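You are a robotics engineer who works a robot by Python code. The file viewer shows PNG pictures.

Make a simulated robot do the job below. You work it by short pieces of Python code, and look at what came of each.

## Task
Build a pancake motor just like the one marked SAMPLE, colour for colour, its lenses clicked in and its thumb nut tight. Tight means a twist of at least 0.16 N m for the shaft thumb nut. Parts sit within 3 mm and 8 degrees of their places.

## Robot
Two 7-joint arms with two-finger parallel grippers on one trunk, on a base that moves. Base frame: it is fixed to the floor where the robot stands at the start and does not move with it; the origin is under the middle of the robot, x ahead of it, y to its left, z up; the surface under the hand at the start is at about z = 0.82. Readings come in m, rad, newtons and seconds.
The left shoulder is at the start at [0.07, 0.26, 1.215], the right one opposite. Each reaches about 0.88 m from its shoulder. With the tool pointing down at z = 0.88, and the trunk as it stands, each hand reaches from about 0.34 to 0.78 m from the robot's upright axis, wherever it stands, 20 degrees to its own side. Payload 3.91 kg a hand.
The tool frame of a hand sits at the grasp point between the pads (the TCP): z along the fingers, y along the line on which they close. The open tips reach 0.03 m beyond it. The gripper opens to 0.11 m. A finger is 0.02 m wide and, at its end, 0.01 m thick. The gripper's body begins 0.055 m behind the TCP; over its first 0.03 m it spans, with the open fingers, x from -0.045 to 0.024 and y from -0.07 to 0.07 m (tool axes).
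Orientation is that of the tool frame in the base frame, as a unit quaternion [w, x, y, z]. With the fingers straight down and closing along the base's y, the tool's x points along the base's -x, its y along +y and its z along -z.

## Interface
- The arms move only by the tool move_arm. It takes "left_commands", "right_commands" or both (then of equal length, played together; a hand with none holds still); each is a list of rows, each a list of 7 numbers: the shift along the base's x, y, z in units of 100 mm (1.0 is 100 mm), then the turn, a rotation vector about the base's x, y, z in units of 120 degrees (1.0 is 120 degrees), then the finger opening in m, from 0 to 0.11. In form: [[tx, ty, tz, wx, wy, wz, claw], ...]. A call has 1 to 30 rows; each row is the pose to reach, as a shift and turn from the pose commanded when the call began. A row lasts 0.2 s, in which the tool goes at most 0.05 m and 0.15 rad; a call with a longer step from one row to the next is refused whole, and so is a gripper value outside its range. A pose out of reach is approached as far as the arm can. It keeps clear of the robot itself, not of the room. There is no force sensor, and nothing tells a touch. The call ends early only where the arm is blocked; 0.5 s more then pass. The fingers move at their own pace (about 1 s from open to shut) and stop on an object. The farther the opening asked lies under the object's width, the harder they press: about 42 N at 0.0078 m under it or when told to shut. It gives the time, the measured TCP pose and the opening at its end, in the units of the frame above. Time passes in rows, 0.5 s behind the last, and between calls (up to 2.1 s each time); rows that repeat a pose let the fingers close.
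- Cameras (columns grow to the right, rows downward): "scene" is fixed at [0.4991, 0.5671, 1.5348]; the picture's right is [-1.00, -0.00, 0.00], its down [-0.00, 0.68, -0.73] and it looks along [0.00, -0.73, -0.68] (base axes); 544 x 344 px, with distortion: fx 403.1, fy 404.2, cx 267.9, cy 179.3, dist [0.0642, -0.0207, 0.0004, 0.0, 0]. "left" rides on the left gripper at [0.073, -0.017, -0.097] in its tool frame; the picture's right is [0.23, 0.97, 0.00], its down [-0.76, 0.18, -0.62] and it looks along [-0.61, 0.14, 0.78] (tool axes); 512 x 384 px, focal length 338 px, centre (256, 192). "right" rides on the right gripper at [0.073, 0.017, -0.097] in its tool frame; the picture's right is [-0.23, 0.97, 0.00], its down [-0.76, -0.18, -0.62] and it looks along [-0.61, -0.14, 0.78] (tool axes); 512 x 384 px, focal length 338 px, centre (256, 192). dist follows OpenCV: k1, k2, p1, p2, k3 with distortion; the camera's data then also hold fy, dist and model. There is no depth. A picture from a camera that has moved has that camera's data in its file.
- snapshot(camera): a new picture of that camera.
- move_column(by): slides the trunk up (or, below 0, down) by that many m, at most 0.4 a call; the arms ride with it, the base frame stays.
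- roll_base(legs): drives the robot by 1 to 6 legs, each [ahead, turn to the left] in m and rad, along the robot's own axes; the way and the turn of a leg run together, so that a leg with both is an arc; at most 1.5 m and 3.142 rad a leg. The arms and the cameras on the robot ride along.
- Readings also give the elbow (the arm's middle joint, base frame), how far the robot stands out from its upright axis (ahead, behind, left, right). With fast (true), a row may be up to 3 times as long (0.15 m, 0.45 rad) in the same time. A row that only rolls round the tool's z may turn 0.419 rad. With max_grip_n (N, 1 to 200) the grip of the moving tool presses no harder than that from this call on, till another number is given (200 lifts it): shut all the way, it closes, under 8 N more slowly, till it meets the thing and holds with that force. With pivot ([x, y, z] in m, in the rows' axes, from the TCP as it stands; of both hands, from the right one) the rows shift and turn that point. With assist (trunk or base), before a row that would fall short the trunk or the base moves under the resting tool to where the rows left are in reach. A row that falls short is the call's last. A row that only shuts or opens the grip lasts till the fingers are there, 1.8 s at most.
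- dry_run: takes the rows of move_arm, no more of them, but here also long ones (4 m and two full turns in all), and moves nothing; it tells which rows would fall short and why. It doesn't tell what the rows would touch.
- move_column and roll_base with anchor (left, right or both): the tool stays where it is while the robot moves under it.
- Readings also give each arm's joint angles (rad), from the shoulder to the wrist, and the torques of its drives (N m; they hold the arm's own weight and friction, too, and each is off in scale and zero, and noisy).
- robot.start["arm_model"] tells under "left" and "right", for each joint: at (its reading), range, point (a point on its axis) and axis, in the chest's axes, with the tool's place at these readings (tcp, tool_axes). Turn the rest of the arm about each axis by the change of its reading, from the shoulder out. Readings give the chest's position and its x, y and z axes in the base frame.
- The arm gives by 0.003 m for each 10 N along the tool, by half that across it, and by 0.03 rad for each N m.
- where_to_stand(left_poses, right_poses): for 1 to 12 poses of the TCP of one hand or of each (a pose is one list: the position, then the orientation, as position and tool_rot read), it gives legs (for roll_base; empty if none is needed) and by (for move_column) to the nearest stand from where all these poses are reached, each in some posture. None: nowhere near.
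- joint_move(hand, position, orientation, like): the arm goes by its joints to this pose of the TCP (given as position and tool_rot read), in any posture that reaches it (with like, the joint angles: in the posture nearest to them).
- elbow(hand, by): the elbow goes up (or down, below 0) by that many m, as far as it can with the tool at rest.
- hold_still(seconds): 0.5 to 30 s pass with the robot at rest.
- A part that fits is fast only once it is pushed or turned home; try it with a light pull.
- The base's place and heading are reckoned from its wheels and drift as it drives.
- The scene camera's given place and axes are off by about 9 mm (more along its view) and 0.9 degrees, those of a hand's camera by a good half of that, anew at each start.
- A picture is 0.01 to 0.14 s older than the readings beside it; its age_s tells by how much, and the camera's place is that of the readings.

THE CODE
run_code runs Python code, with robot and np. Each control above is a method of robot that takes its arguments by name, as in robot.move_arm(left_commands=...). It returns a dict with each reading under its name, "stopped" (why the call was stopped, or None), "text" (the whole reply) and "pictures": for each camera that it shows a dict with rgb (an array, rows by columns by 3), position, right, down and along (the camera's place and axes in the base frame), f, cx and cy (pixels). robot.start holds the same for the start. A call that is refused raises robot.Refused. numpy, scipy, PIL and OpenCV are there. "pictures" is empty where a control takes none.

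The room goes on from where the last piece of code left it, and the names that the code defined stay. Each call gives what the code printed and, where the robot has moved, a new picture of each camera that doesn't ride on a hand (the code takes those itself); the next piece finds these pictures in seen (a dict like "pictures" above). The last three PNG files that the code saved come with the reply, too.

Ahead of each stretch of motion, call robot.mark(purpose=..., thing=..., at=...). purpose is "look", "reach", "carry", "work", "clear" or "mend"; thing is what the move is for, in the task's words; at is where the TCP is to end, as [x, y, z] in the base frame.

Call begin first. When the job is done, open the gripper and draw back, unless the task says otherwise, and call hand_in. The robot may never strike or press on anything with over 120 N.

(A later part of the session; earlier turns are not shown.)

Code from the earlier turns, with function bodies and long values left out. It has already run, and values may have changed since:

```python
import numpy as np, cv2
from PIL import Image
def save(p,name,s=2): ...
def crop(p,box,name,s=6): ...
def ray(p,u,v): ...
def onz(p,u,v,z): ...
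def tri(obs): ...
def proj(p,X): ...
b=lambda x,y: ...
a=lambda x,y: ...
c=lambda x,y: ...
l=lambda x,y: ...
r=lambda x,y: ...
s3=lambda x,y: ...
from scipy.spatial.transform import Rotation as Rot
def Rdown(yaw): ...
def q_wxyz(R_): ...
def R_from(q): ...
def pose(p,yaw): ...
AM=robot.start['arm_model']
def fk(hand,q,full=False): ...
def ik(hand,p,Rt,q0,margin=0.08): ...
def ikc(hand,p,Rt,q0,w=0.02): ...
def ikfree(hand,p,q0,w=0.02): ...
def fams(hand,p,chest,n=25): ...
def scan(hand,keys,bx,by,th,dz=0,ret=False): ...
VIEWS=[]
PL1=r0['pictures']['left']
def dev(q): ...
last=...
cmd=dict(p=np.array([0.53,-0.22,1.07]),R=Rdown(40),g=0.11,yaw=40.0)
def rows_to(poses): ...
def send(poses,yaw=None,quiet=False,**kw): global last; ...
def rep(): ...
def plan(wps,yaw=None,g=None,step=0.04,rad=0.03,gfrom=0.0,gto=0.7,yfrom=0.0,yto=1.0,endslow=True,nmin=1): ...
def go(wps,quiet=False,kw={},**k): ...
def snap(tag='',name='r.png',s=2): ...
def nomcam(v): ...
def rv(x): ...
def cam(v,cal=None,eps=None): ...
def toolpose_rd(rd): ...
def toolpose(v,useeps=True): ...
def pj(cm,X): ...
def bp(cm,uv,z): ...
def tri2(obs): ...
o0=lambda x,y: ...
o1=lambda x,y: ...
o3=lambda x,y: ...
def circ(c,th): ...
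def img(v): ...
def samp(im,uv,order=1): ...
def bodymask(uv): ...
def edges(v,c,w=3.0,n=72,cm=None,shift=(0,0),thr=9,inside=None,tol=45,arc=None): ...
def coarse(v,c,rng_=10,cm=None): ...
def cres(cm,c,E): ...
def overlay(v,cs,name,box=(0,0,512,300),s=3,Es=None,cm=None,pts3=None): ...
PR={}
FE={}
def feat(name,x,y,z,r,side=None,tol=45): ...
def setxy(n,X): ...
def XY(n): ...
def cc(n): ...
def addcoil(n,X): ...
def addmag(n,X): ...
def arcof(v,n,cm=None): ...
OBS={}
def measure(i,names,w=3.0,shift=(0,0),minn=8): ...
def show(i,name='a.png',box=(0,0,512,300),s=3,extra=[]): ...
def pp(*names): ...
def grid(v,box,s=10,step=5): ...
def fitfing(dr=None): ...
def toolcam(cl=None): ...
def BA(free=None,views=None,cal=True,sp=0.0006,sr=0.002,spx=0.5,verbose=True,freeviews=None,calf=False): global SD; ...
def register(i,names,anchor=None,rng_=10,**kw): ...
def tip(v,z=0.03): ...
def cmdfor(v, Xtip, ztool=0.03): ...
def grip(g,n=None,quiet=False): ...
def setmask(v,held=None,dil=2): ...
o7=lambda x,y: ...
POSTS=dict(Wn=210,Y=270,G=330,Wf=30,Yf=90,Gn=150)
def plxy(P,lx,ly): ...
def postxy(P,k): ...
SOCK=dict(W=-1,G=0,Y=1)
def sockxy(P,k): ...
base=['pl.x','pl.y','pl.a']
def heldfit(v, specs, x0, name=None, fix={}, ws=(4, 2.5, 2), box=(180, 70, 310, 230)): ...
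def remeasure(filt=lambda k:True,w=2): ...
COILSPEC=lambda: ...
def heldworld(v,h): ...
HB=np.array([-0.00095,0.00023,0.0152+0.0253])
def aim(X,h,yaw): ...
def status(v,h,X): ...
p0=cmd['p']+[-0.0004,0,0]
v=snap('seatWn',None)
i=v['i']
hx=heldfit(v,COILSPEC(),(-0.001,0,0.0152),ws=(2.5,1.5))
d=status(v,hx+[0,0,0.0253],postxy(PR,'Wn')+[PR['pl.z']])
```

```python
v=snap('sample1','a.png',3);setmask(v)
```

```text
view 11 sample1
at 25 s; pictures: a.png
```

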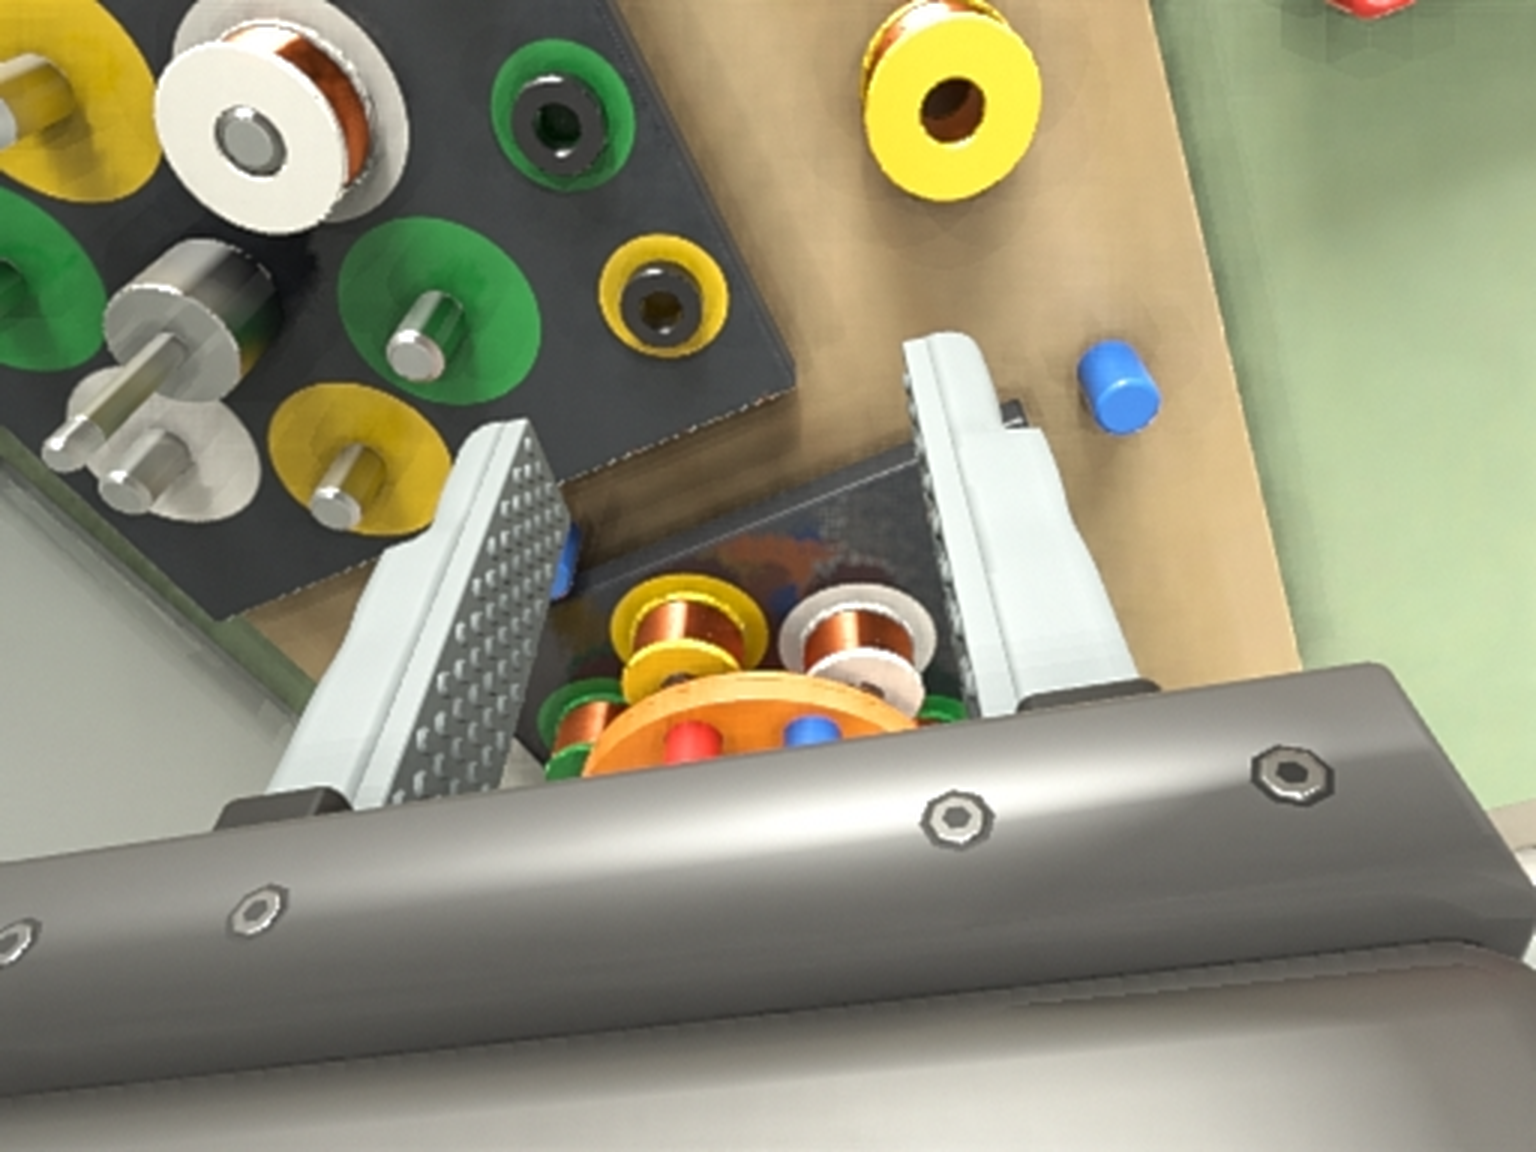

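```python
PR.update({'pl.hz':0.881,'pl.hr':0.017,'pl.sz':0.927,'pl.shr':0.004,'pl.kz':0.857,'pl.kr':0.0105,'pl.kh':0.0055,'pl.cz':0.8725})
FE['hous']=dict(keys=['pl.x','pl.y','pl.hz','pl.hr'],fn=lambda P:np.array([P['pl.x'],P['pl.y'],P['pl.hz'],P['pl.hr']]),side=('top',170),tol=40)
FE['shaft']=dict(keys=['pl.x','pl.y','pl.sz','pl.shr'],fn=lambda P:np.array([P['pl.x'],P['pl.y'],P['pl.sz'],P['pl.shr']]),side=('top',85),tol=0)
for k in SOCK:
    FE['sk'+k]=dict(keys=base+['pl.sa','pl.sb','pl.kz','pl.kr'],fn=lambda P,k=k:np.array(sockxy(P,k)+[P['pl.kz'],P['pl.kr']]),side=('top',85),tol=40)
for k in POSTS:
    FE['c'+k]=dict(keys=base+['pl.R','pl.cz','coil_r'],fn=lambda P,k=k:np.array(postxy(P,k)+[P['pl.cz'],P['coil_r']]),side=('top',115),tol=45)
register(11,['padGn','padYf','padY','padG','spG','spY','Y2','Y2h','postGn','postYf','cWn'])
c11=cam(VIEWS[11]);setxy('blue4',bp(c11,[1125/3-.33,406/3-.33],PR['mag_z']))
measure(11,['blue4','blue4b'],w=3)
overlay(VIEWS[11],[cc(n) for n in ['hous','shaft','skG','skY','cWn','blue4','blue4b','blue3']],'a.png')
overlay(VIEWS[9],[cc(n) for n in ['skW','skG','skY']],'b.png');
```

```text
at 25 s; pictures: a.png, b.png
```

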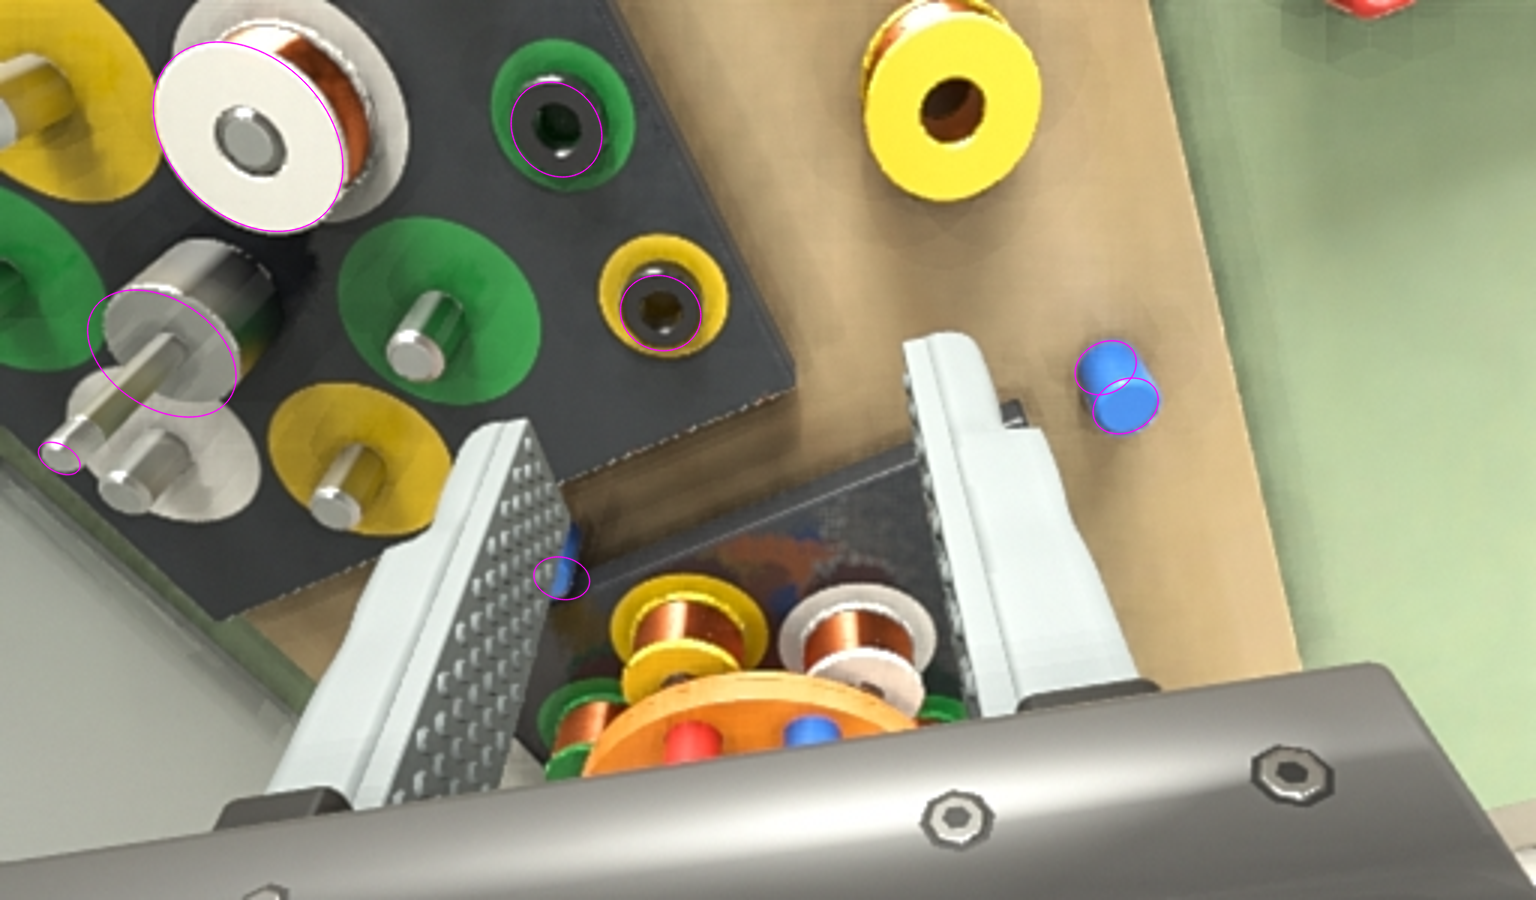

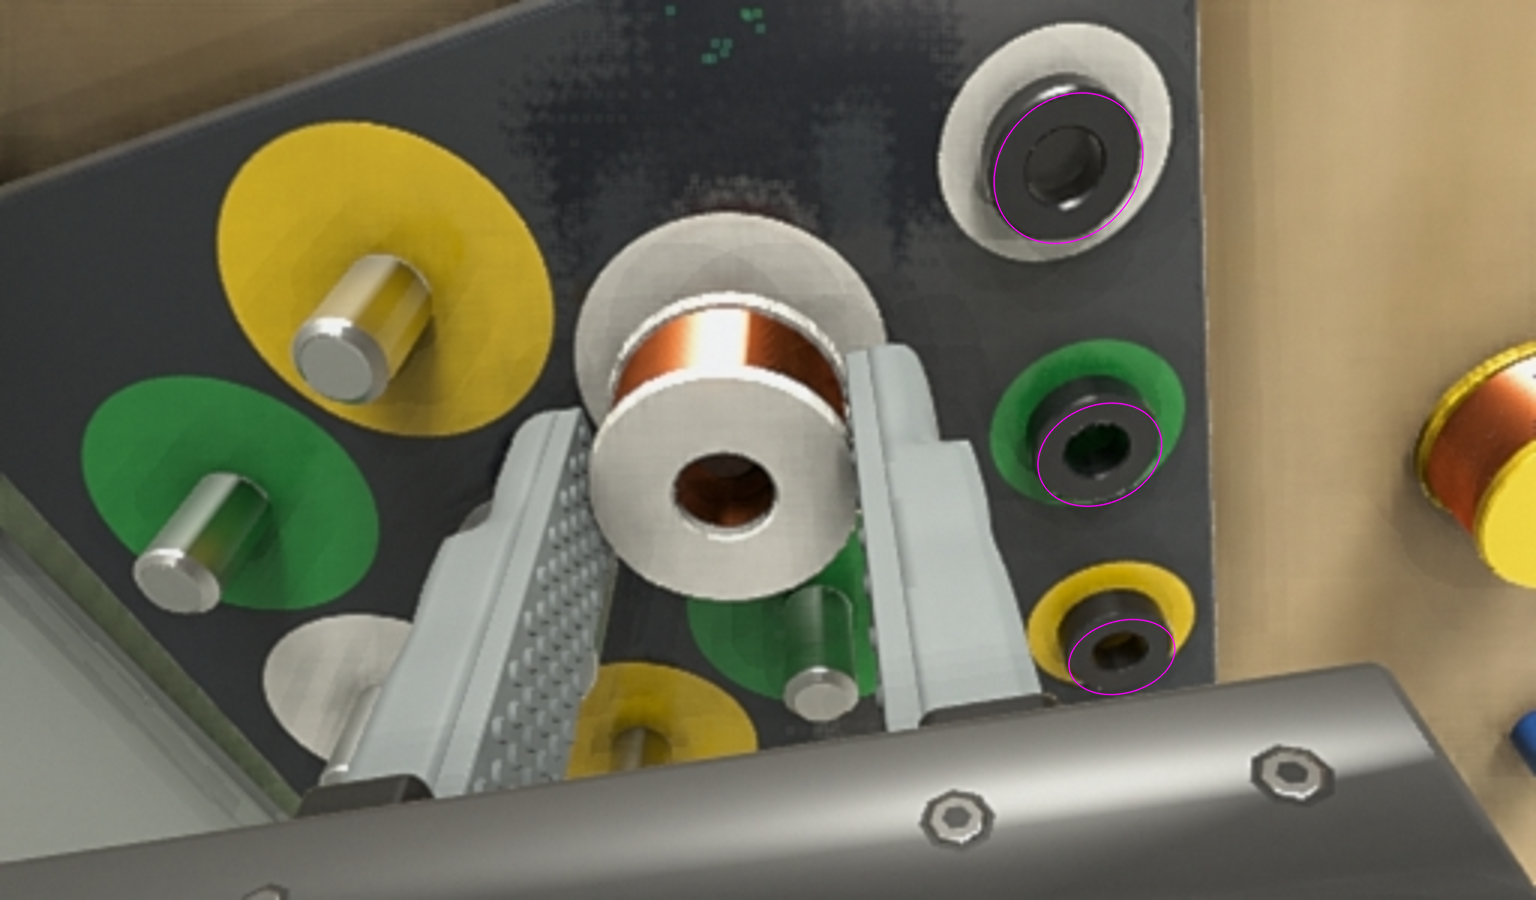

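```python
PR.update({'pl.hz':0.8785,'pl.hr':0.016,'pl.kz':0.8555,'pl.sz':0.926})
measure(11,['hous','shaft','skG','skY'],w=2.5)
for i in [7,8,9,10]: measure(i,['skW','skG'],w=2)
BA(verbose=False);remeasure();BA();pp('pl','Y2','blue4','coil')
t_=np.r_[XY('Y2'),0.902]
go([t_+[0,0,0.02],t_],yaw=65,step=0.035)
```

```text
median |res| 0.112 bad: []
cal dr [-0.01   -0.0009 -0.0079] dt(tool axes) [ 0.005   0.0083 -0.0091] f 337.7 sd [0.001  0.0011 0.0011 0.0002 0.0002 0.0003 0.    ] fing 0.65
coil_z=0.8574±0.5  coil_r=0.0200±0.1  coil_h=0.0073±0.0  coil_z0=0.8323±0.5  pl.x=0.6776±0.4  pl.y=0.0072±0.4  pl.a=-0.2795±1.5  pl.z=0.8473±0.5  pl.R=0.0582±0.1  pl.pr=0.0273±0.1  pl.sa=0.1085±0.2  pl.sb=0.0502±0.1  pl.sr=0.0173±0.0  pl.postz=0.8715±0.5  pl.postr=0.0071±0.1  Y2.x=0.5009±0.4  Y2.y=0.0941±0.5  blue4.x=0.5082±0.5  blue4.y=0.1907±0.7  pl.hz=0.8759±0.5  pl.hr=0.0161±0.1  pl.sz=0.9274±0.5  pl.shr=0.0034±0.2  pl.kz=0.8548±0.5  pl.kr=0.0109±0.1  pl.kh=0.0055  pl.cz=0.8730±0.6
t 26.5 pos [0.5022 0.0948 0.9022] err mm [1.3 0.7 0.2] rot [-0.003  0.001 -0.003] gap 0.0561 
  q [ 1.34   0.253 -1.986  1.696 -1.131 -0.278  2.309] tq [21.1   1.2   7.13  0.12  0.02 -0.4  -0.08]
at 27 s; pictures: scene
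```

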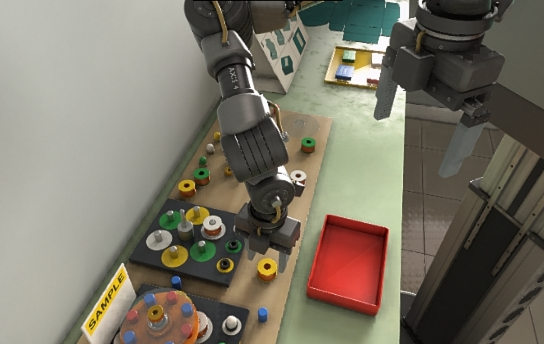

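```python
def locate(n,others=[],name='a.png',rng_=14,feats=None,tag=''):
    v=snap('pre'+n+tag,None);i=v['i'];setmask(v)
    feats=feats or [f for f in (n,n+'h',n+'b') if f in FE]
    sh=coarse(v,cc(feats[0]),rng_)
    if np.abs(sh).max()>7: print('LARGE SHIFT',sh)
    measure(i,feats+others,w=3,shift=sh)
    old=XY(n)
    for w in (2.5,1.8):
        BA(free=[],views=[i],cal=False,sp=0.001,verbose=False); measure(i,feats+others,w=w)
    BA(free=[n+'.x',n+'.y']+[o+s for o in others for s in('.x','.y') if o+'.x' in PR and sum(k[1]==o for k in OBS)<3],cal=False,freeviews=[i],sp=0.001,verbose=False)
    print('shift px',sh,'moved mm',((XY(n)-old)*1000).round(2),'eps',(v['eps']*1000).round(1),'n',[len(OBS.get((i,f),[])) for f in feats])
    show(i,name,s=2)
    return v
v=locate('Y2',['blue4','blue4b','spY'])
tgt=cmdfor(v,np.r_[XY('Y2'),PR['coil_z']-0.015]);print(tgt,tgt-cmd['p'])
```

```text
view 12 preY2
shift px [-2.  0.] moved mm [ 0.01 -0.01] eps [-1.2  0.2  0.9 -0.4  0.4 -0.5] n [58, 24, 34]
[0.5003 0.0931 0.8724] [-0.0006 -0.001  -0.0296]
at 27 s; pictures: a.png
```

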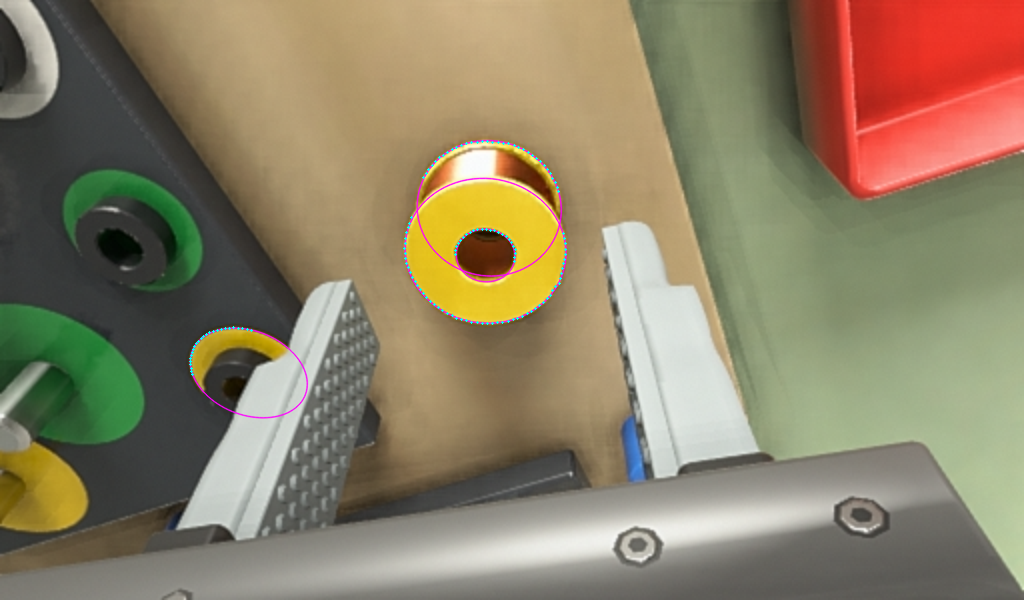

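```python
COILH=0.0253
def descend(tgt,step=0.02):
    return go([(tgt[0],tgt[1],cmd['p'][2]-0.4*(cmd['p'][2]-tgt[2])),tgt],step=step,rad=0.008,quiet=True)
def coil_in_hand(v,name=None,x0=(0,0,0.015)):
    tc=toolcam(); vv=dict(rgb=v['rgb'])
    sh=coarse(vv,np.r_[x0,PR['coil_r']],7,cm=tc); X=bp(tc,pj(tc,np.array(x0))+sh,x0[2])
    hx=heldfit(v,COILSPEC(),X,name,fix={2:(x0[2],0.001),1:(0.0002,0.0003)},ws=(2.5,1.8,1.5))
    return hx+[0,0,COILH]
def pick_coil(tgt):
    descend(tgt); grip(0.0,20)
    v=snap('grasp',None); setmask(v)
    assert 0.036<last['right_finger_gap']<0.042
    return coil_in_hand(v,'b.png')
HB=pick_coil(tgt)
def carry_coil(k,yaw,via=[],zc=0.945):
    t_=aim(postxy(PR,k)+[0.872+0.006],HB,yaw)
    robot.mark(purpose='carry',thing={'W':'white','Y':'yellow','G':'green'}[k[0]]+' coil',at=[float(t_[0]),float(t_[1]),0.888])
    go([np.r_[cmd['p'][:2],zc]]+via+[np.r_[t_[:2],zc],t_],yaw=yaw,rad=0.035,yfrom=0.15,yto=0.85)
carry_coil('Yf',55)
```

```text
t 28.7 pos [0.4997 0.0929 0.8712] err mm [-0.6 -0.2 -1.2] rot [-0.001  0.002 -0.001] gap 0.0397 
  q [ 1.279  0.244 -2.002  1.623 -1.08  -0.307  2.244] tq [21.64  0.8   7.01  0.82  0.02 -0.49  0.05]
view 13 grasp
held (mm) [ 0.59  0.18 13.65] res 0.16 n [27, 48, 32]
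t 31.2 pos [0.6942 0.0633 0.9167] err mm [ 0.1 -0.3 -0.3] rot [-0.001 -0.003 -0.002] gap 0.0395 
  q [ 1.398  0.309 -1.993  1.084 -1.073  0.061  1.883] tq [26.43  1.8   6.59 -1.76  0.08 -0.41  0.09]
at 31 s; pictures: scene, b.png
```

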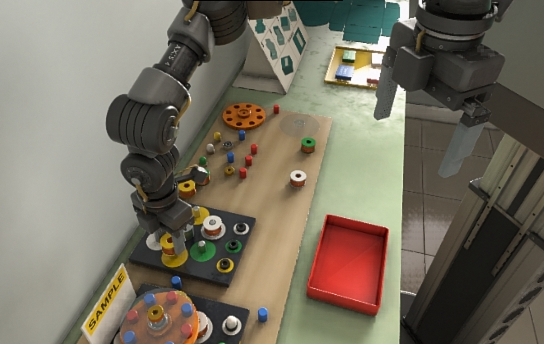

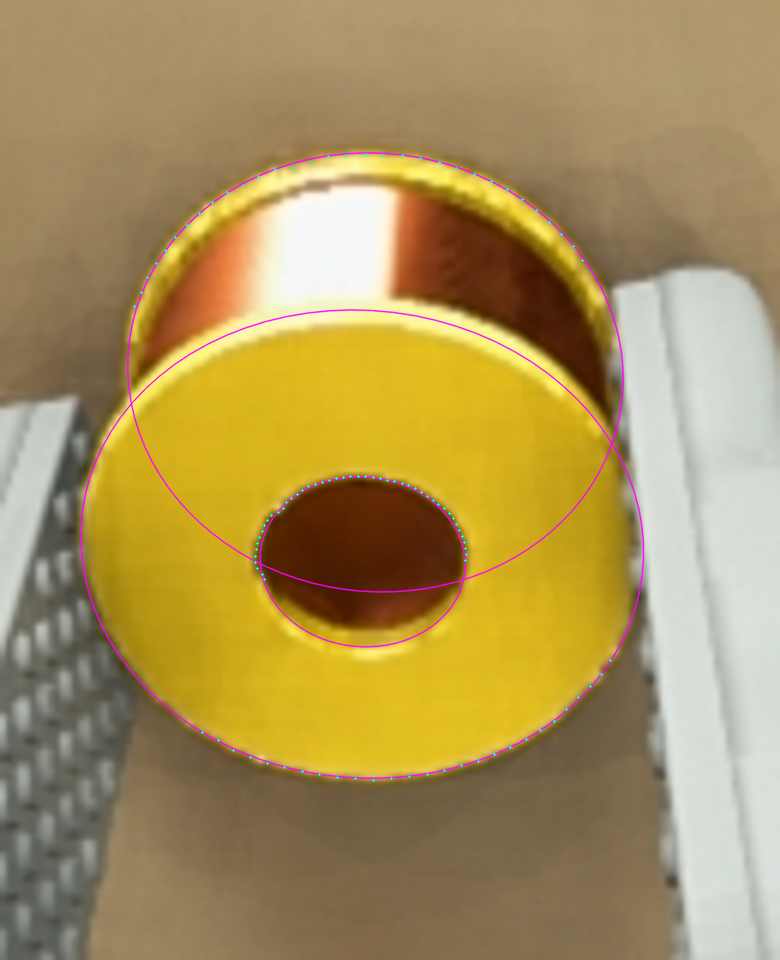

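```python
def hover_coil(k,feats,name='a.png',zt=0.872):
    global HB
    v=snap('hover'+k,None);i=v['i'];setmask(v,[(HB[0],0,HB[2]-COILH,HB[2],0.0205)])
    HB=coil_in_hand(v,x0=HB-[0,0,COILH])
    measure(i,feats,w=4)
    for w in (2.5,2):
        BA(free=[],views=[i],cal=False,sp=0.001,verbose=False); measure(i,feats,w=w)
    r_=BA(free=[],views=[i],cal=False,sp=0.001,verbose=False)
    print({k_[1]:(len(x),round(float(np.median(np.abs(x))),2)) for k_,x in r_.items()})
    show(i,name,s=2)
    return status(v,HB,postxy(PR,k)+[zt])
d=hover_coil('Yf',['padYf','padGn','padWf','padG','postGn','postWf','cWn','hous','spY','blue3','blue3b'][:9])
```

```text
view 14 hoverYf
held (mm) [ 0.67  0.2  13.59] res 0.14 n [27, 48, 32]
{'padYf': (41, 0.18), 'padGn': (31, 0.11), 'padWf': (71, 0.11), 'padG': (40, 0.08), 'postGn': (25, 0.08), 'postWf': (17, 0.38), 'hous': (47, 0.19), 'spY': (18, 0.11)}
true-cmd mm [-0.04  1.31 -0.08] tilt [-0.001  -0.0063 -0.0037] target-held mm [-0.15 -1.22 -5.98]
at 31 s; pictures: a.png
```

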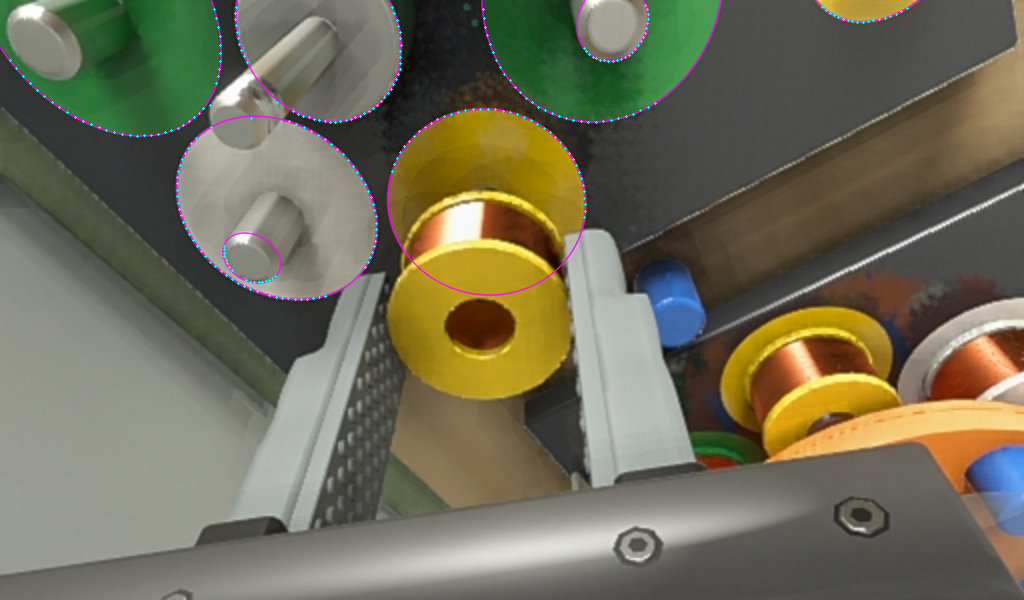

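```python
def requick(tag,feats,held):
    v=snap(tag,None);i=v['i'];setmask(v,held)
    measure(i,feats,w=4)
    for w in (2.5,2):
        BA(free=[],views=[i],cal=False,sp=0.001,verbose=False); measure(i,feats,w=w)
    BA(free=[],views=[i],cal=False,sp=0.001,verbose=False)
    return v
def seat_coil(k,d,feats):
    p0=cmd['p']+[d[0],d[1],0]; g0=-d[2]
    send([(p0+[0,0,-dz],cmd['R'],0.0) for dz in [0.001,g0*0.6,g0,g0+0.003,g0+0.007]],quiet=True)
    held=[(HB[0],0,HB[2]-COILH,HB[2],0.0205)]
    v=requick('ins'+k,feats,held); h2=coil_in_hand(v,x0=HB-[0,0,COILH])
    d=status(v,h2,postxy(PR,k)+[PR['pl.z']]); rep()
    if np.linalg.norm(h2-HB)>0.0012 or -d[2]>0.0205:
        show(v['i'],'a.png'); print('NOT ON'); return False
    p0=cmd['p'].copy(); g0=-d[2]+0.0005
    send([(p0+[0,0,-g0*f_],cmd['R'],0.0) for f_ in [0.3,0.65,0.9,1]],quiet=True)
    v=requick('seat'+k,feats,held); h2=coil_in_hand(v,x0=HB-[0,0,COILH])
    d=status(v,h2,postxy(PR,k)+[PR['pl.z']]); rep(); show(v['i'],'a.png',s=2)
    return -d[2]<0.002
ok=seat_coil('Yf',d,['padYf','padGn','padWf','padG','postGn','postWf','hous'])
print(ok)
```

```text
view 15 insYf
held (mm) [ 0.66  0.19 13.59] res 0.16 n [26, 48, 32]
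true-cmd mm [-0.04  1.34 -0.71] tilt [-0.0009 -0.0037 -0.0033] target-held mm [  0.09  -0.03 -17.08]
t 32.5 pos [0.6943 0.0634 0.9045] err mm [0.3 1.  0.5] rot [-0.001 -0.003 -0.002] gap 0.0395 
  q [ 1.372  0.3   -1.998  1.049 -1.056  0.061  1.866] tq [26.15  0.87  6.09 -2.21 -0.02 -0.34  0.07]
view 16 seatYf
held (mm) [ 0.65  0.18 13.59] res 0.29 n [26, 48, 29]
true-cmd mm [-0.35  0.57  0.93] tilt [ 0.001  -0.0038 -0.0028] target-held mm [ 0.38  0.65 -1.13]
t 33.6 pos [0.6926 0.0635 0.8867] err mm [-1.4  1.1  0.3] rot [ 0.     0.    -0.002] gap 0.0395 
  q [ 1.34   0.284 -2.004  1.002 -1.031  0.065  1.841] tq [24.1   1.32  5.1  -1.94  0.04 -0.51  0.  ]
True
at 34 s; pictures: scene, a.png
```

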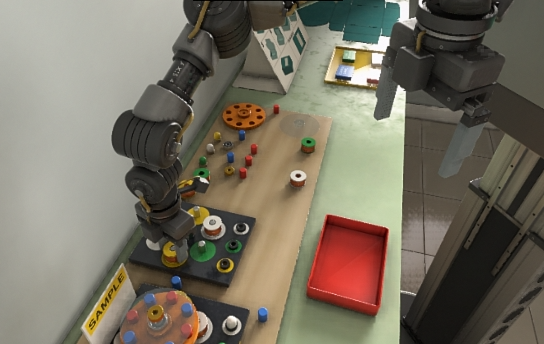

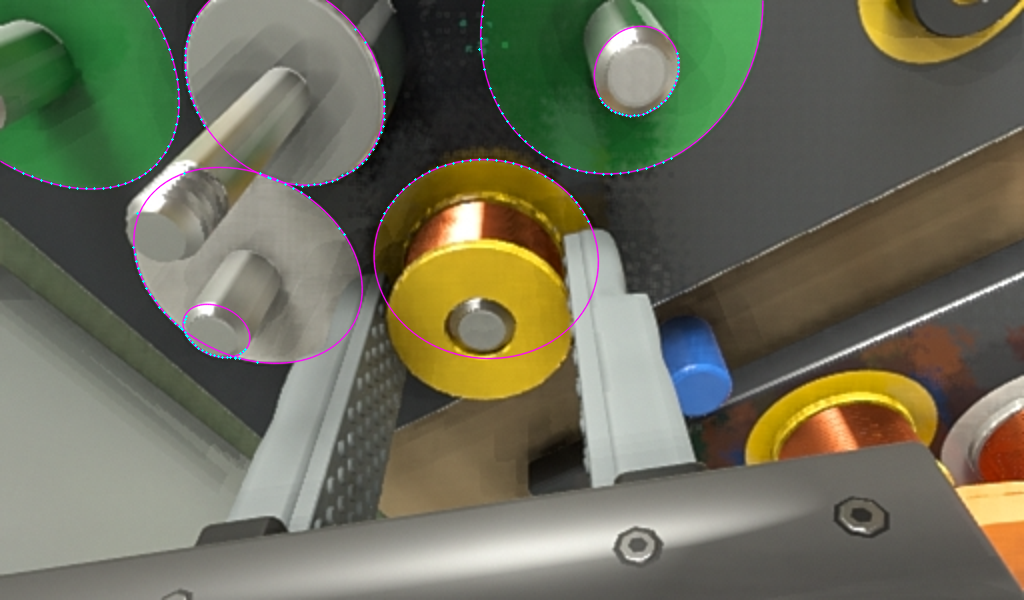

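```python
nW=np.array([np.cos(np.radians(-15.3)),np.sin(np.radians(-15.3))])
for u in [(592,413),(625,445),(700,520),(745,565),(815,545)]:
    X=onz(PL1,u[0]/2,u[1]/2,0.0);print('floor',X,X[:2]@nW)
for i,us in [(0,[(10,238),(300,440),(600,620),(800,738)]),(7,[(10,180),(200,440),(370,660)]),(14,[(15,215),(200,440),(390,620)])]:
    for u in us:
        X=bp(cam(VIEWS[i]),np.array(u)/3,0.828);print(i,X,X[:2]@nW)
# gripper body corner
for z in [-0.045,-0.05,-0.055,-0.06]: print(bp(toolcam(),[462,221],z),bp(toolcam(),[0,287],z))
crop(PL1,(130,180,420,310),'a.png',5)
crop(robot.snapshot(camera='scene')['pictures']['scene'],(100,130,260,290),'b.png',7)
```

```text
floor [1.057 1.028 0.   ] 0.7482803487124643
floor [1.0862 1.1798 0.    ] 0.736423575066509
floor [1.1695 1.5834 0.    ] 0.7102729435444987
floor [1.2285 1.869  0.    ] 0.6917619465267426
floor [1.0228 1.9614 0.    ] 0.4689420873996096
0 [ 0.69  -0.426  0.828] 0.77797459994455
0 [ 0.7273 -0.3201  0.828 ] 0.7859848153925442
0 [ 0.7624 -0.1788  0.828 ] 0.7825234658791694
0 [ 0.7908 -0.0594  0.828 ] 0.7784913056334112
7 [ 0.7593 -0.1488  0.828 ] 0.7716524715421746
7 [ 0.783 -0.072  0.828] 0.77425634609042
7 [0.8085 0.0215 0.828 ] 0.7741545685243778
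14 [ 0.7784 -0.0471  0.828 ] 0.7632292376785459
14 [0.804  0.0001 0.828 ] 0.7754545811314703
14 [0.8239 0.0586 0.828 ] 0.7792813214458779
[ 0.0101  0.0622 -0.045 ] [ 0.0109 -0.0698 -0.045 ]
[ 0.0157  0.0592 -0.05  ] [ 0.0164 -0.0619 -0.05  ]
[ 0.0213  0.0562 -0.055 ] [ 0.022  -0.0541 -0.055 ]
[ 0.0269  0.0532 -0.06  ] [ 0.0275 -0.0463 -0.06  ]
at 34 s; pictures: a.png, b.png
```

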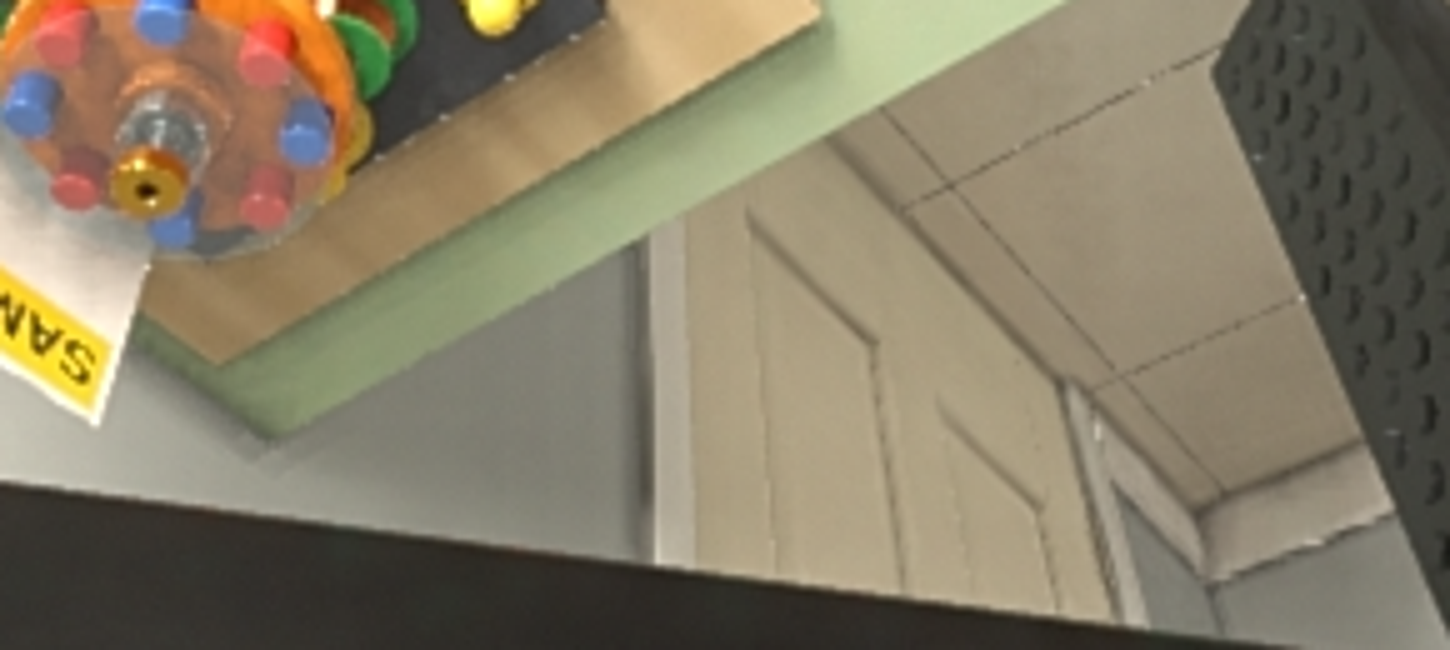

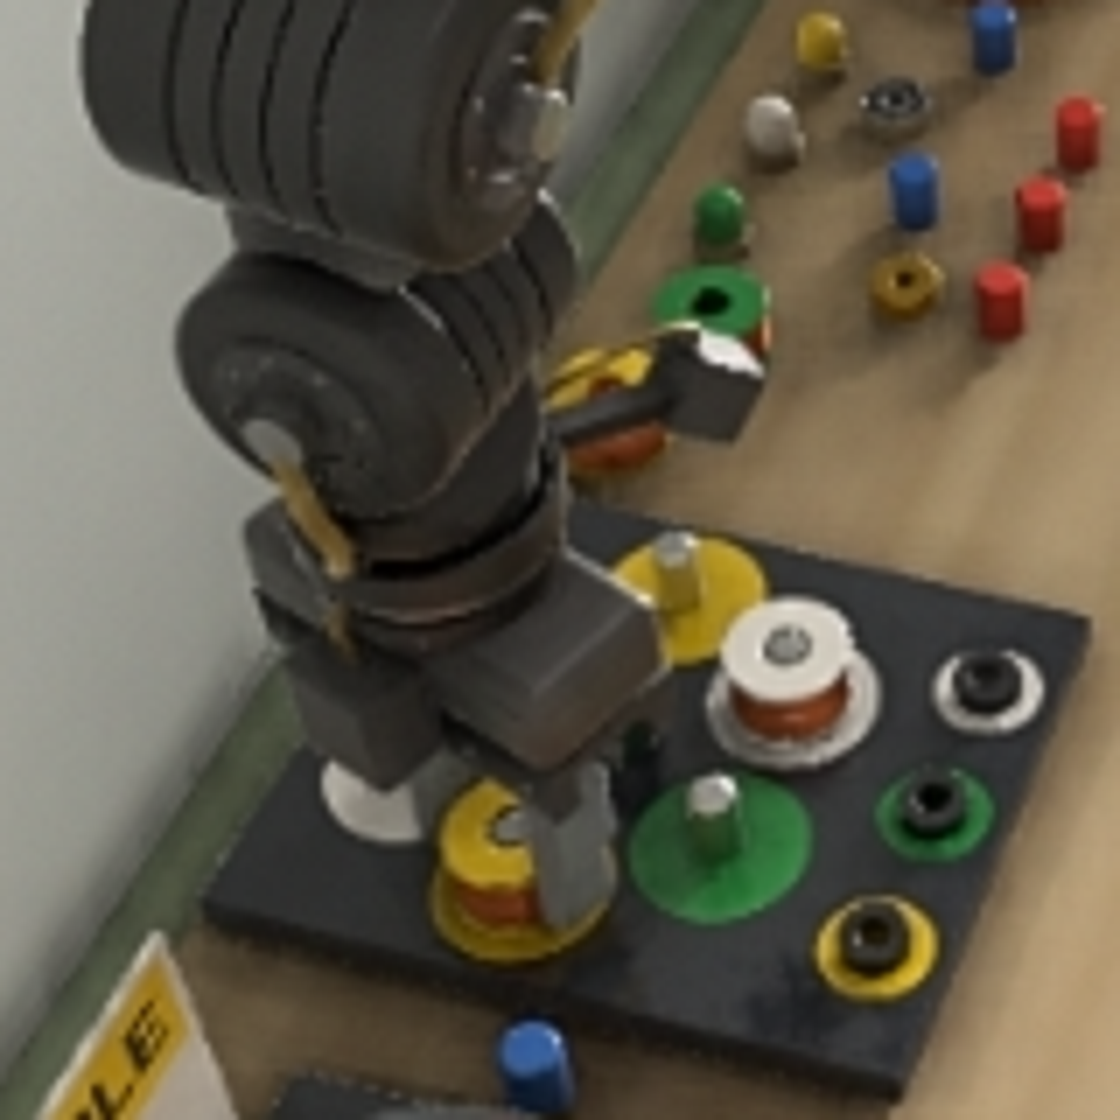

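```python
def armpts(q,rd=None):
    rd=rd or last; ch=np.array(rd['chest position']);Rz=np.array(rd['chest axes']).T
    P,A,pp_=fk('right',q,True); return Rz@P+ch,Rz@A,pp_@Rz.T+ch
def jaxes(q,rd=None):
    rd=rd or last; Rz=np.array(rd['chest axes']).T; m=AM['right']; Rm=np.eye(3); out=[]
    for i in range(7):
        ax=np.array(m['axis'][i]); ax=ax/np.linalg.norm(ax); out.append(Rz@Rm@ax); Rm=Rm@rv(ax*(q[i]-m['at'][i]))
    return np.array(out)
q=np.array(last['right_joint angles']);P_,A_,pp_=armpts(q);ax=jaxes(q)
Sx=robot.snapshot(camera='scene')['pictures']['scene']
im=np.array(Image.fromarray(Sx['rgb']).crop((80,0,300,290)).resize((220*4,290*4),Image.BICUBIC))
for j in range(3,7):
    for s_ in(-0.05,0,0.05):
        u=(proj(Sx,pp_[j]+s_*ax[j])-[80,0])*4; cv2.circle(im,tuple(int(t) for t in u),5 if s_==0 else 3,[(255,0,0),(0,255,0),(0,255,255),(255,0,255)][j-3],-1)
    print(j+1,pp_[j],ax[j],pp_[j][:2]@nW)
Image.fromarray(im).save('a.png')
def solve(p,yaw,q0=None):
    ch=np.array(last['chest position']);Rz=np.array(last['chest axes']).T
    return ikc('right',Rz.T@(np.array(p)-ch),Rz.T@Rdown(yaw).as_matrix(),np.array(last['right_joint angles']) if q0 is None else q0)
for n,p,yw in [('Y1',(0.697,-0.136,0.873),20),('Wf',(0.734,0.021,0.888),15),('G',(0.718,-0.034,0.888),15),('lensG',(0.675,-0.243,0.87),0),('lensY',(0.645,-0.347,0.87),0),('Y1hi',(0.697,-0.136,0.95),20)]:
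    q,e,m=solve(p,yw);P_,A_,pp_=armpts(q);ax=jaxes(q)
    print(n,q.round(2),round(e,3),'n.p elbow,j5,j6',(pp_[3:6,:2]@nW).round(3),'axes.n',(ax[3:6,:2]@nW).round(2))
```

```text
4 [ 0.5846 -0.1101  1.2713] [0.1176 0.5023 0.8567] 0.5929158699523115
5 [0.6879 0.0647 1.1546] [ 0.9404 -0.3336  0.0665] 0.6463998700231411
6 [0.6927 0.0631 1.0772] [0.3342 0.9425 0.0015] 0.6515146837883489
7 [0.6929 0.0632 1.0222] [ 0.002   0.0009 -1.    ] 0.6516924978756694
Y1 [ 1.17  0.78 -1.7   1.28 -1.09 -0.15  2.15] 0.0 n.p elbow,j5,j6 [0.631 0.719 0.708] axes.n [0.3  0.92 0.37]
Wf [ 1.25  0.34 -1.73  0.78 -1.17 -0.03  2.21] 0.0 n.p elbow,j5,j6 [0.595 0.705 0.702] axes.n [0.18 0.92 0.39]
G [ 1.24  0.53 -1.74  1.07 -1.14 -0.09  2.3 ] 0.0 n.p elbow,j5,j6 [0.621 0.708 0.701] axes.n [0.2  0.95 0.31]
lensG [ 1.02  1.02 -1.55  1.39 -1.07 -0.19  2.33] 0.0 n.p elbow,j5,j6 [0.615 0.728 0.715] axes.n [0.39 0.84 0.52]
lensY [ 0.82  1.23 -1.39  1.43 -1.   -0.16  2.15] 0.0 n.p elbow,j5,j6 [0.585 0.723 0.714] axes.n [0.46 0.74 0.66]
Y1hi [ 1.41  0.84 -1.88  1.49 -1.14 -0.07  2.31] 0.0 n.p elbow,j5,j6 [0.645 0.714 0.708] axes.n [0.15 0.97 0.21]
at 34 s; pictures: a.png
```

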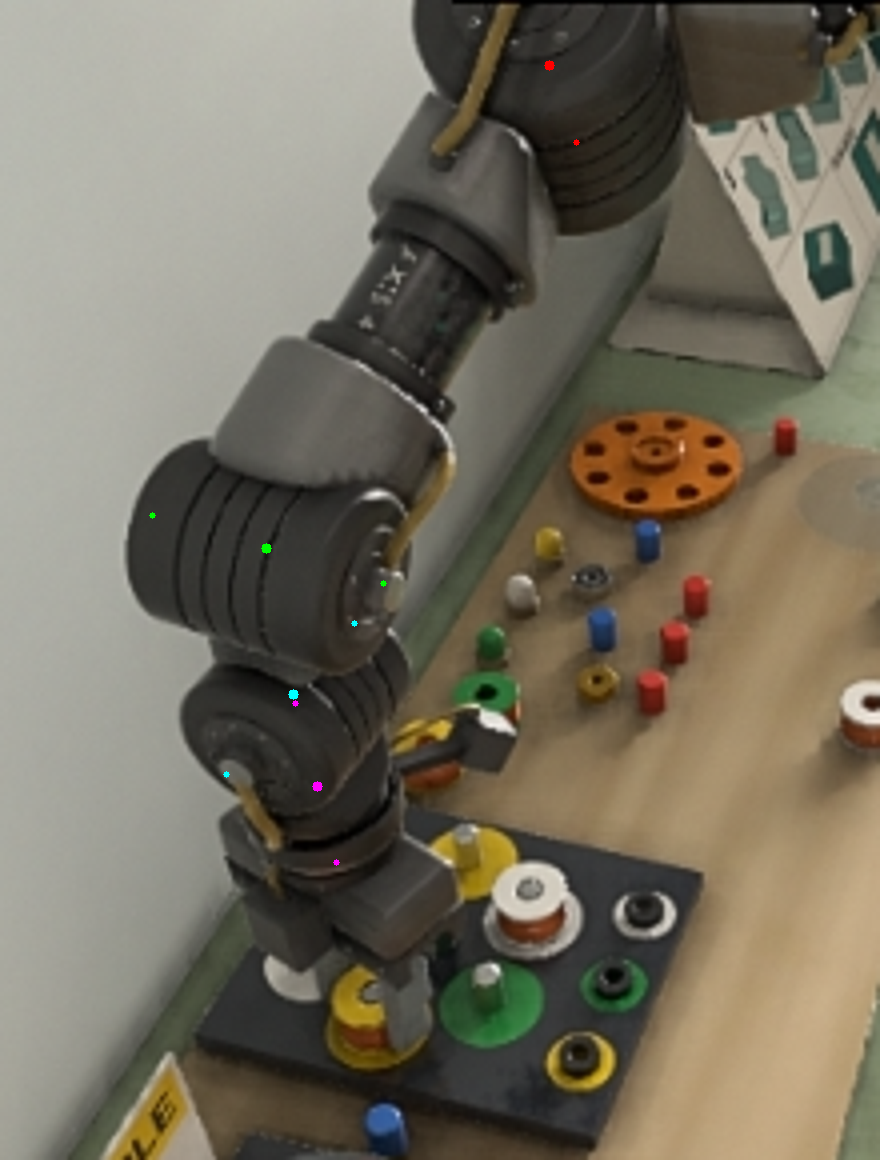

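```python
def line_edges(v,z,d0,ys,w=0.03):
    cm=cam(v);im=img(v);out=[]
    tW=np.array([-nW[1],nW[0]])
    for s_ in ys:
        ds=np.linspace(d0-w,d0+w,200); X=np.c_[np.outer(ds,nW)+s_*tW,np.full(200,z)]
        U=pj(cm,X); ok=bodymask(U)&~v['mask'][np.clip(U[:,1].astype(int),0,383),np.clip(U[:,0].astype(int),0,511)]
        if not ok.all(): continue
        c_=samp(im,U); gr=(c_[:,1]-c_[:,2])/(c_.sum(1)+1e-6); g2=(c_[:,1]-(c_[:,0]+c_[:,2])/2)/(c_.sum(1)+1e-6)
        j=np.argmin(np.convolve(np.gradient(g2),np.ones(9),'same')[10:-10])+10; out.append((s_,ds[j]))
    return np.array(out)
for z in [0.82,0.83]:
    for i in [0,1,7,8,11,14,15]:
        o=line_edges(VIEWS[i],z,0.785,np.arange(-0.3,0.35,0.01),w=0.018)
        if len(o)>2: print(z,i,len(o),'s',o[:,0].mean().round(3),'d',np.median(o[:,1]).round(4),'cam n.p',(cam(VIEWS[i])[0][:2]@nW).round(3))
def Rt(yaw,lean=0): return Rdown(yaw)*Rot.from_euler('y',-lean,degrees=True)
print(Rt(0,10).apply([0,0,1]))
def solve(p,yaw,lean=0,q0=None):
    ch=np.array(last['chest position']);Rz=np.array(last['chest axes']).T
    return ikc('right',Rz.T@(np.array(p)-ch),Rz.T@Rt(yaw,lean).as_matrix(),np.array(last['right_joint angles']) if q0 is None else q0)
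def wallchk(n,p,yw,ln):
    q,e,m=solve(p,yw,ln);P_,A_,pp_=armpts(q);ax=jaxes(q);n3=np.r_[nW,0]
    ext=[pp_[j]@n3+h*abs(ax[j]@n3)+r_*np.sqrt(1-(ax[j]@n3)**2) for j,h,r_ in[(3,0.065,0.055),(4,0.05,0.042),(5,0.048,0.038)]]
    body=max((P_+A_@np.array([x,y,z]))@n3 for x,y,z in[(sx*0.024,sy*0.058,-0.055) for sx in(1,-1) for sy in(1,-1)]+[(-0.045,sy*0.02,-0.055) for sy in(1,-1)]+[(0.095,0.025,-0.11)])
    print(n,yw,ln,q.round(2),'err',round(e,3),'margin',round(m,2),'wall ext',np.round(ext+[body],3))
for ln in (0,8):
  for n,p,yw in [('Y1',(0.697,-0.136,0.873),20),('Wf',(0.734,0.021,0.888),25),('G',(0.718,-0.034,0.888),20),('lensG',(0.675,-0.243,0.87),0),('W2',(0.425,-0.168,0.873),35),('W2hi',(0.425,-0.168,0.93),45),('G2',(0.39,-0.34,0.873),30),('G2hi',(0.39,-0.34,0.92),30)]:
    wallchk(n,p,yw,ln)
```

```text
0.82 0 30 s -0.031 d 0.7833 cam n.p 0.504
0.82 1 8 s -0.117 d 0.7865 cam n.p 0.47
0.82 7 13 s 0.15 d 0.7811 cam n.p 0.559
0.82 8 11 s 0.23 d 0.7795 cam n.p 0.569
0.82 11 9 s 0.27 d 0.7784 cam n.p 0.467
0.82 14 9 s 0.22 d 0.7798 cam n.p 0.601
0.82 15 7 s 0.22 d 0.7797 cam n.p 0.601
0.83 0 28 s -0.042 d 0.7756 cam n.p 0.504
0.83 1 7 s -0.134 d 0.7751 cam n.p 0.47
0.83 7 12 s 0.155 d 0.7726 cam n.p 0.559
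0.83 8 10 s 0.225 d 0.7693 cam n.p 0.569
0.83 11 8 s 0.265 d 0.7688 cam n.p 0.467
0.83 14 7 s 0.22 d 0.771 cam n.p 0.601
0.83 15 6 s 0.225 d 0.77 cam n.p 0.601
[ 0.1736  0.     -0.9848]
Y1 20 0 [ 1.17  0.78 -1.7   1.28 -1.09 -0.15  2.15] err 0.0 margin 0.38 wall ext [0.702 0.782 0.761 0.761]
Wf 25 0 [ 1.26  0.34 -1.77  0.79 -1.15 -0.    2.06] err 0.0 margin 0.32 wall ext [0.66  0.764 0.755 0.758]
G 20 0 [ 1.25  0.53 -1.76  1.07 -1.13 -0.08  2.22] err 0.0 margin 0.33 wall ext [0.688 0.768 0.752 0.755]
lensG 0 0 [ 1.02  1.02 -1.55  1.39 -1.07 -0.19  2.33] err 0.0 margin 0.4 wall ext [0.691 0.793 0.773 0.764]
W2 35 0 [ 0.95  0.96 -1.84  2.21 -1.09 -0.74  2.52] err 0.001 margin 0.3 wall ext [0.685 0.57  0.503 0.514]
W2hi 45 0 [ 1.25  0.93 -2.09  2.39 -1.13 -0.68  2.59] err 0.001 margin 0.12 wall ext [0.704 0.562 0.511 0.517]
G2 30 0 [-0.    1.47 -1.15  2.18 -0.53 -0.65  1.79] err 0.0 margin 0.33 wall ext [0.608 0.57  0.524 0.524]
G2hi 30 0 [ 0.04  1.58 -1.13  2.31 -0.6  -0.64  1.89] err 0.0 margin 0.2 wall ext [0.612 0.572 0.521 0.524]
Y1 20 8 [ 1.04  0.86 -1.53  1.42 -1.03 -0.35  2.12] err 0.0 margin 0.44 wall ext [0.697 0.766 0.74  0.755]
Wf 25 8 [ 1.19  0.46 -1.6   1.02 -1.1  -0.26  2.09] err 0.0 margin 0.37 wall ext [0.68  0.755 0.734 0.752]
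G 20 8 [ 1.17  0.62 -1.61  1.24 -1.09 -0.31  2.22] err 0.0 margin 0.38 wall ext [0.695 0.755 0.73  0.748]
lensG 0 8 [ 0.85  1.07 -1.34  1.51 -1.02 -0.39  2.31] err 0.0 margin 0.45 wall ext [0.677 0.77  0.747 0.756]
W2 35 8 [ 0.71  1.05 -1.62  2.26 -0.98 -0.92  2.32] err 0.001 margin 0.26 wall ext [0.662 0.559 0.478 0.509]
W2hi 45 8 [ 1.1   1.04 -1.96  2.43 -1.05 -0.85  2.42] err 0.001 margin 0.08 wall ext [0.692 0.558 0.493 0.513]
G2 30 8 [-0.08  1.51 -1.27  2.19 -0.11 -0.67  1.54] err 0.0 margin 0.32 wall ext [0.604 0.538 0.508 0.519]
G2hi 30 8 [-0.06  1.63 -1.27  2.32 -0.13 -0.68  1.59] err 0.0 margin 0.19 wall ext [0.609 0.541 0.508 0.519]
at 34 s; pictures: none, as the robot has not moved
```

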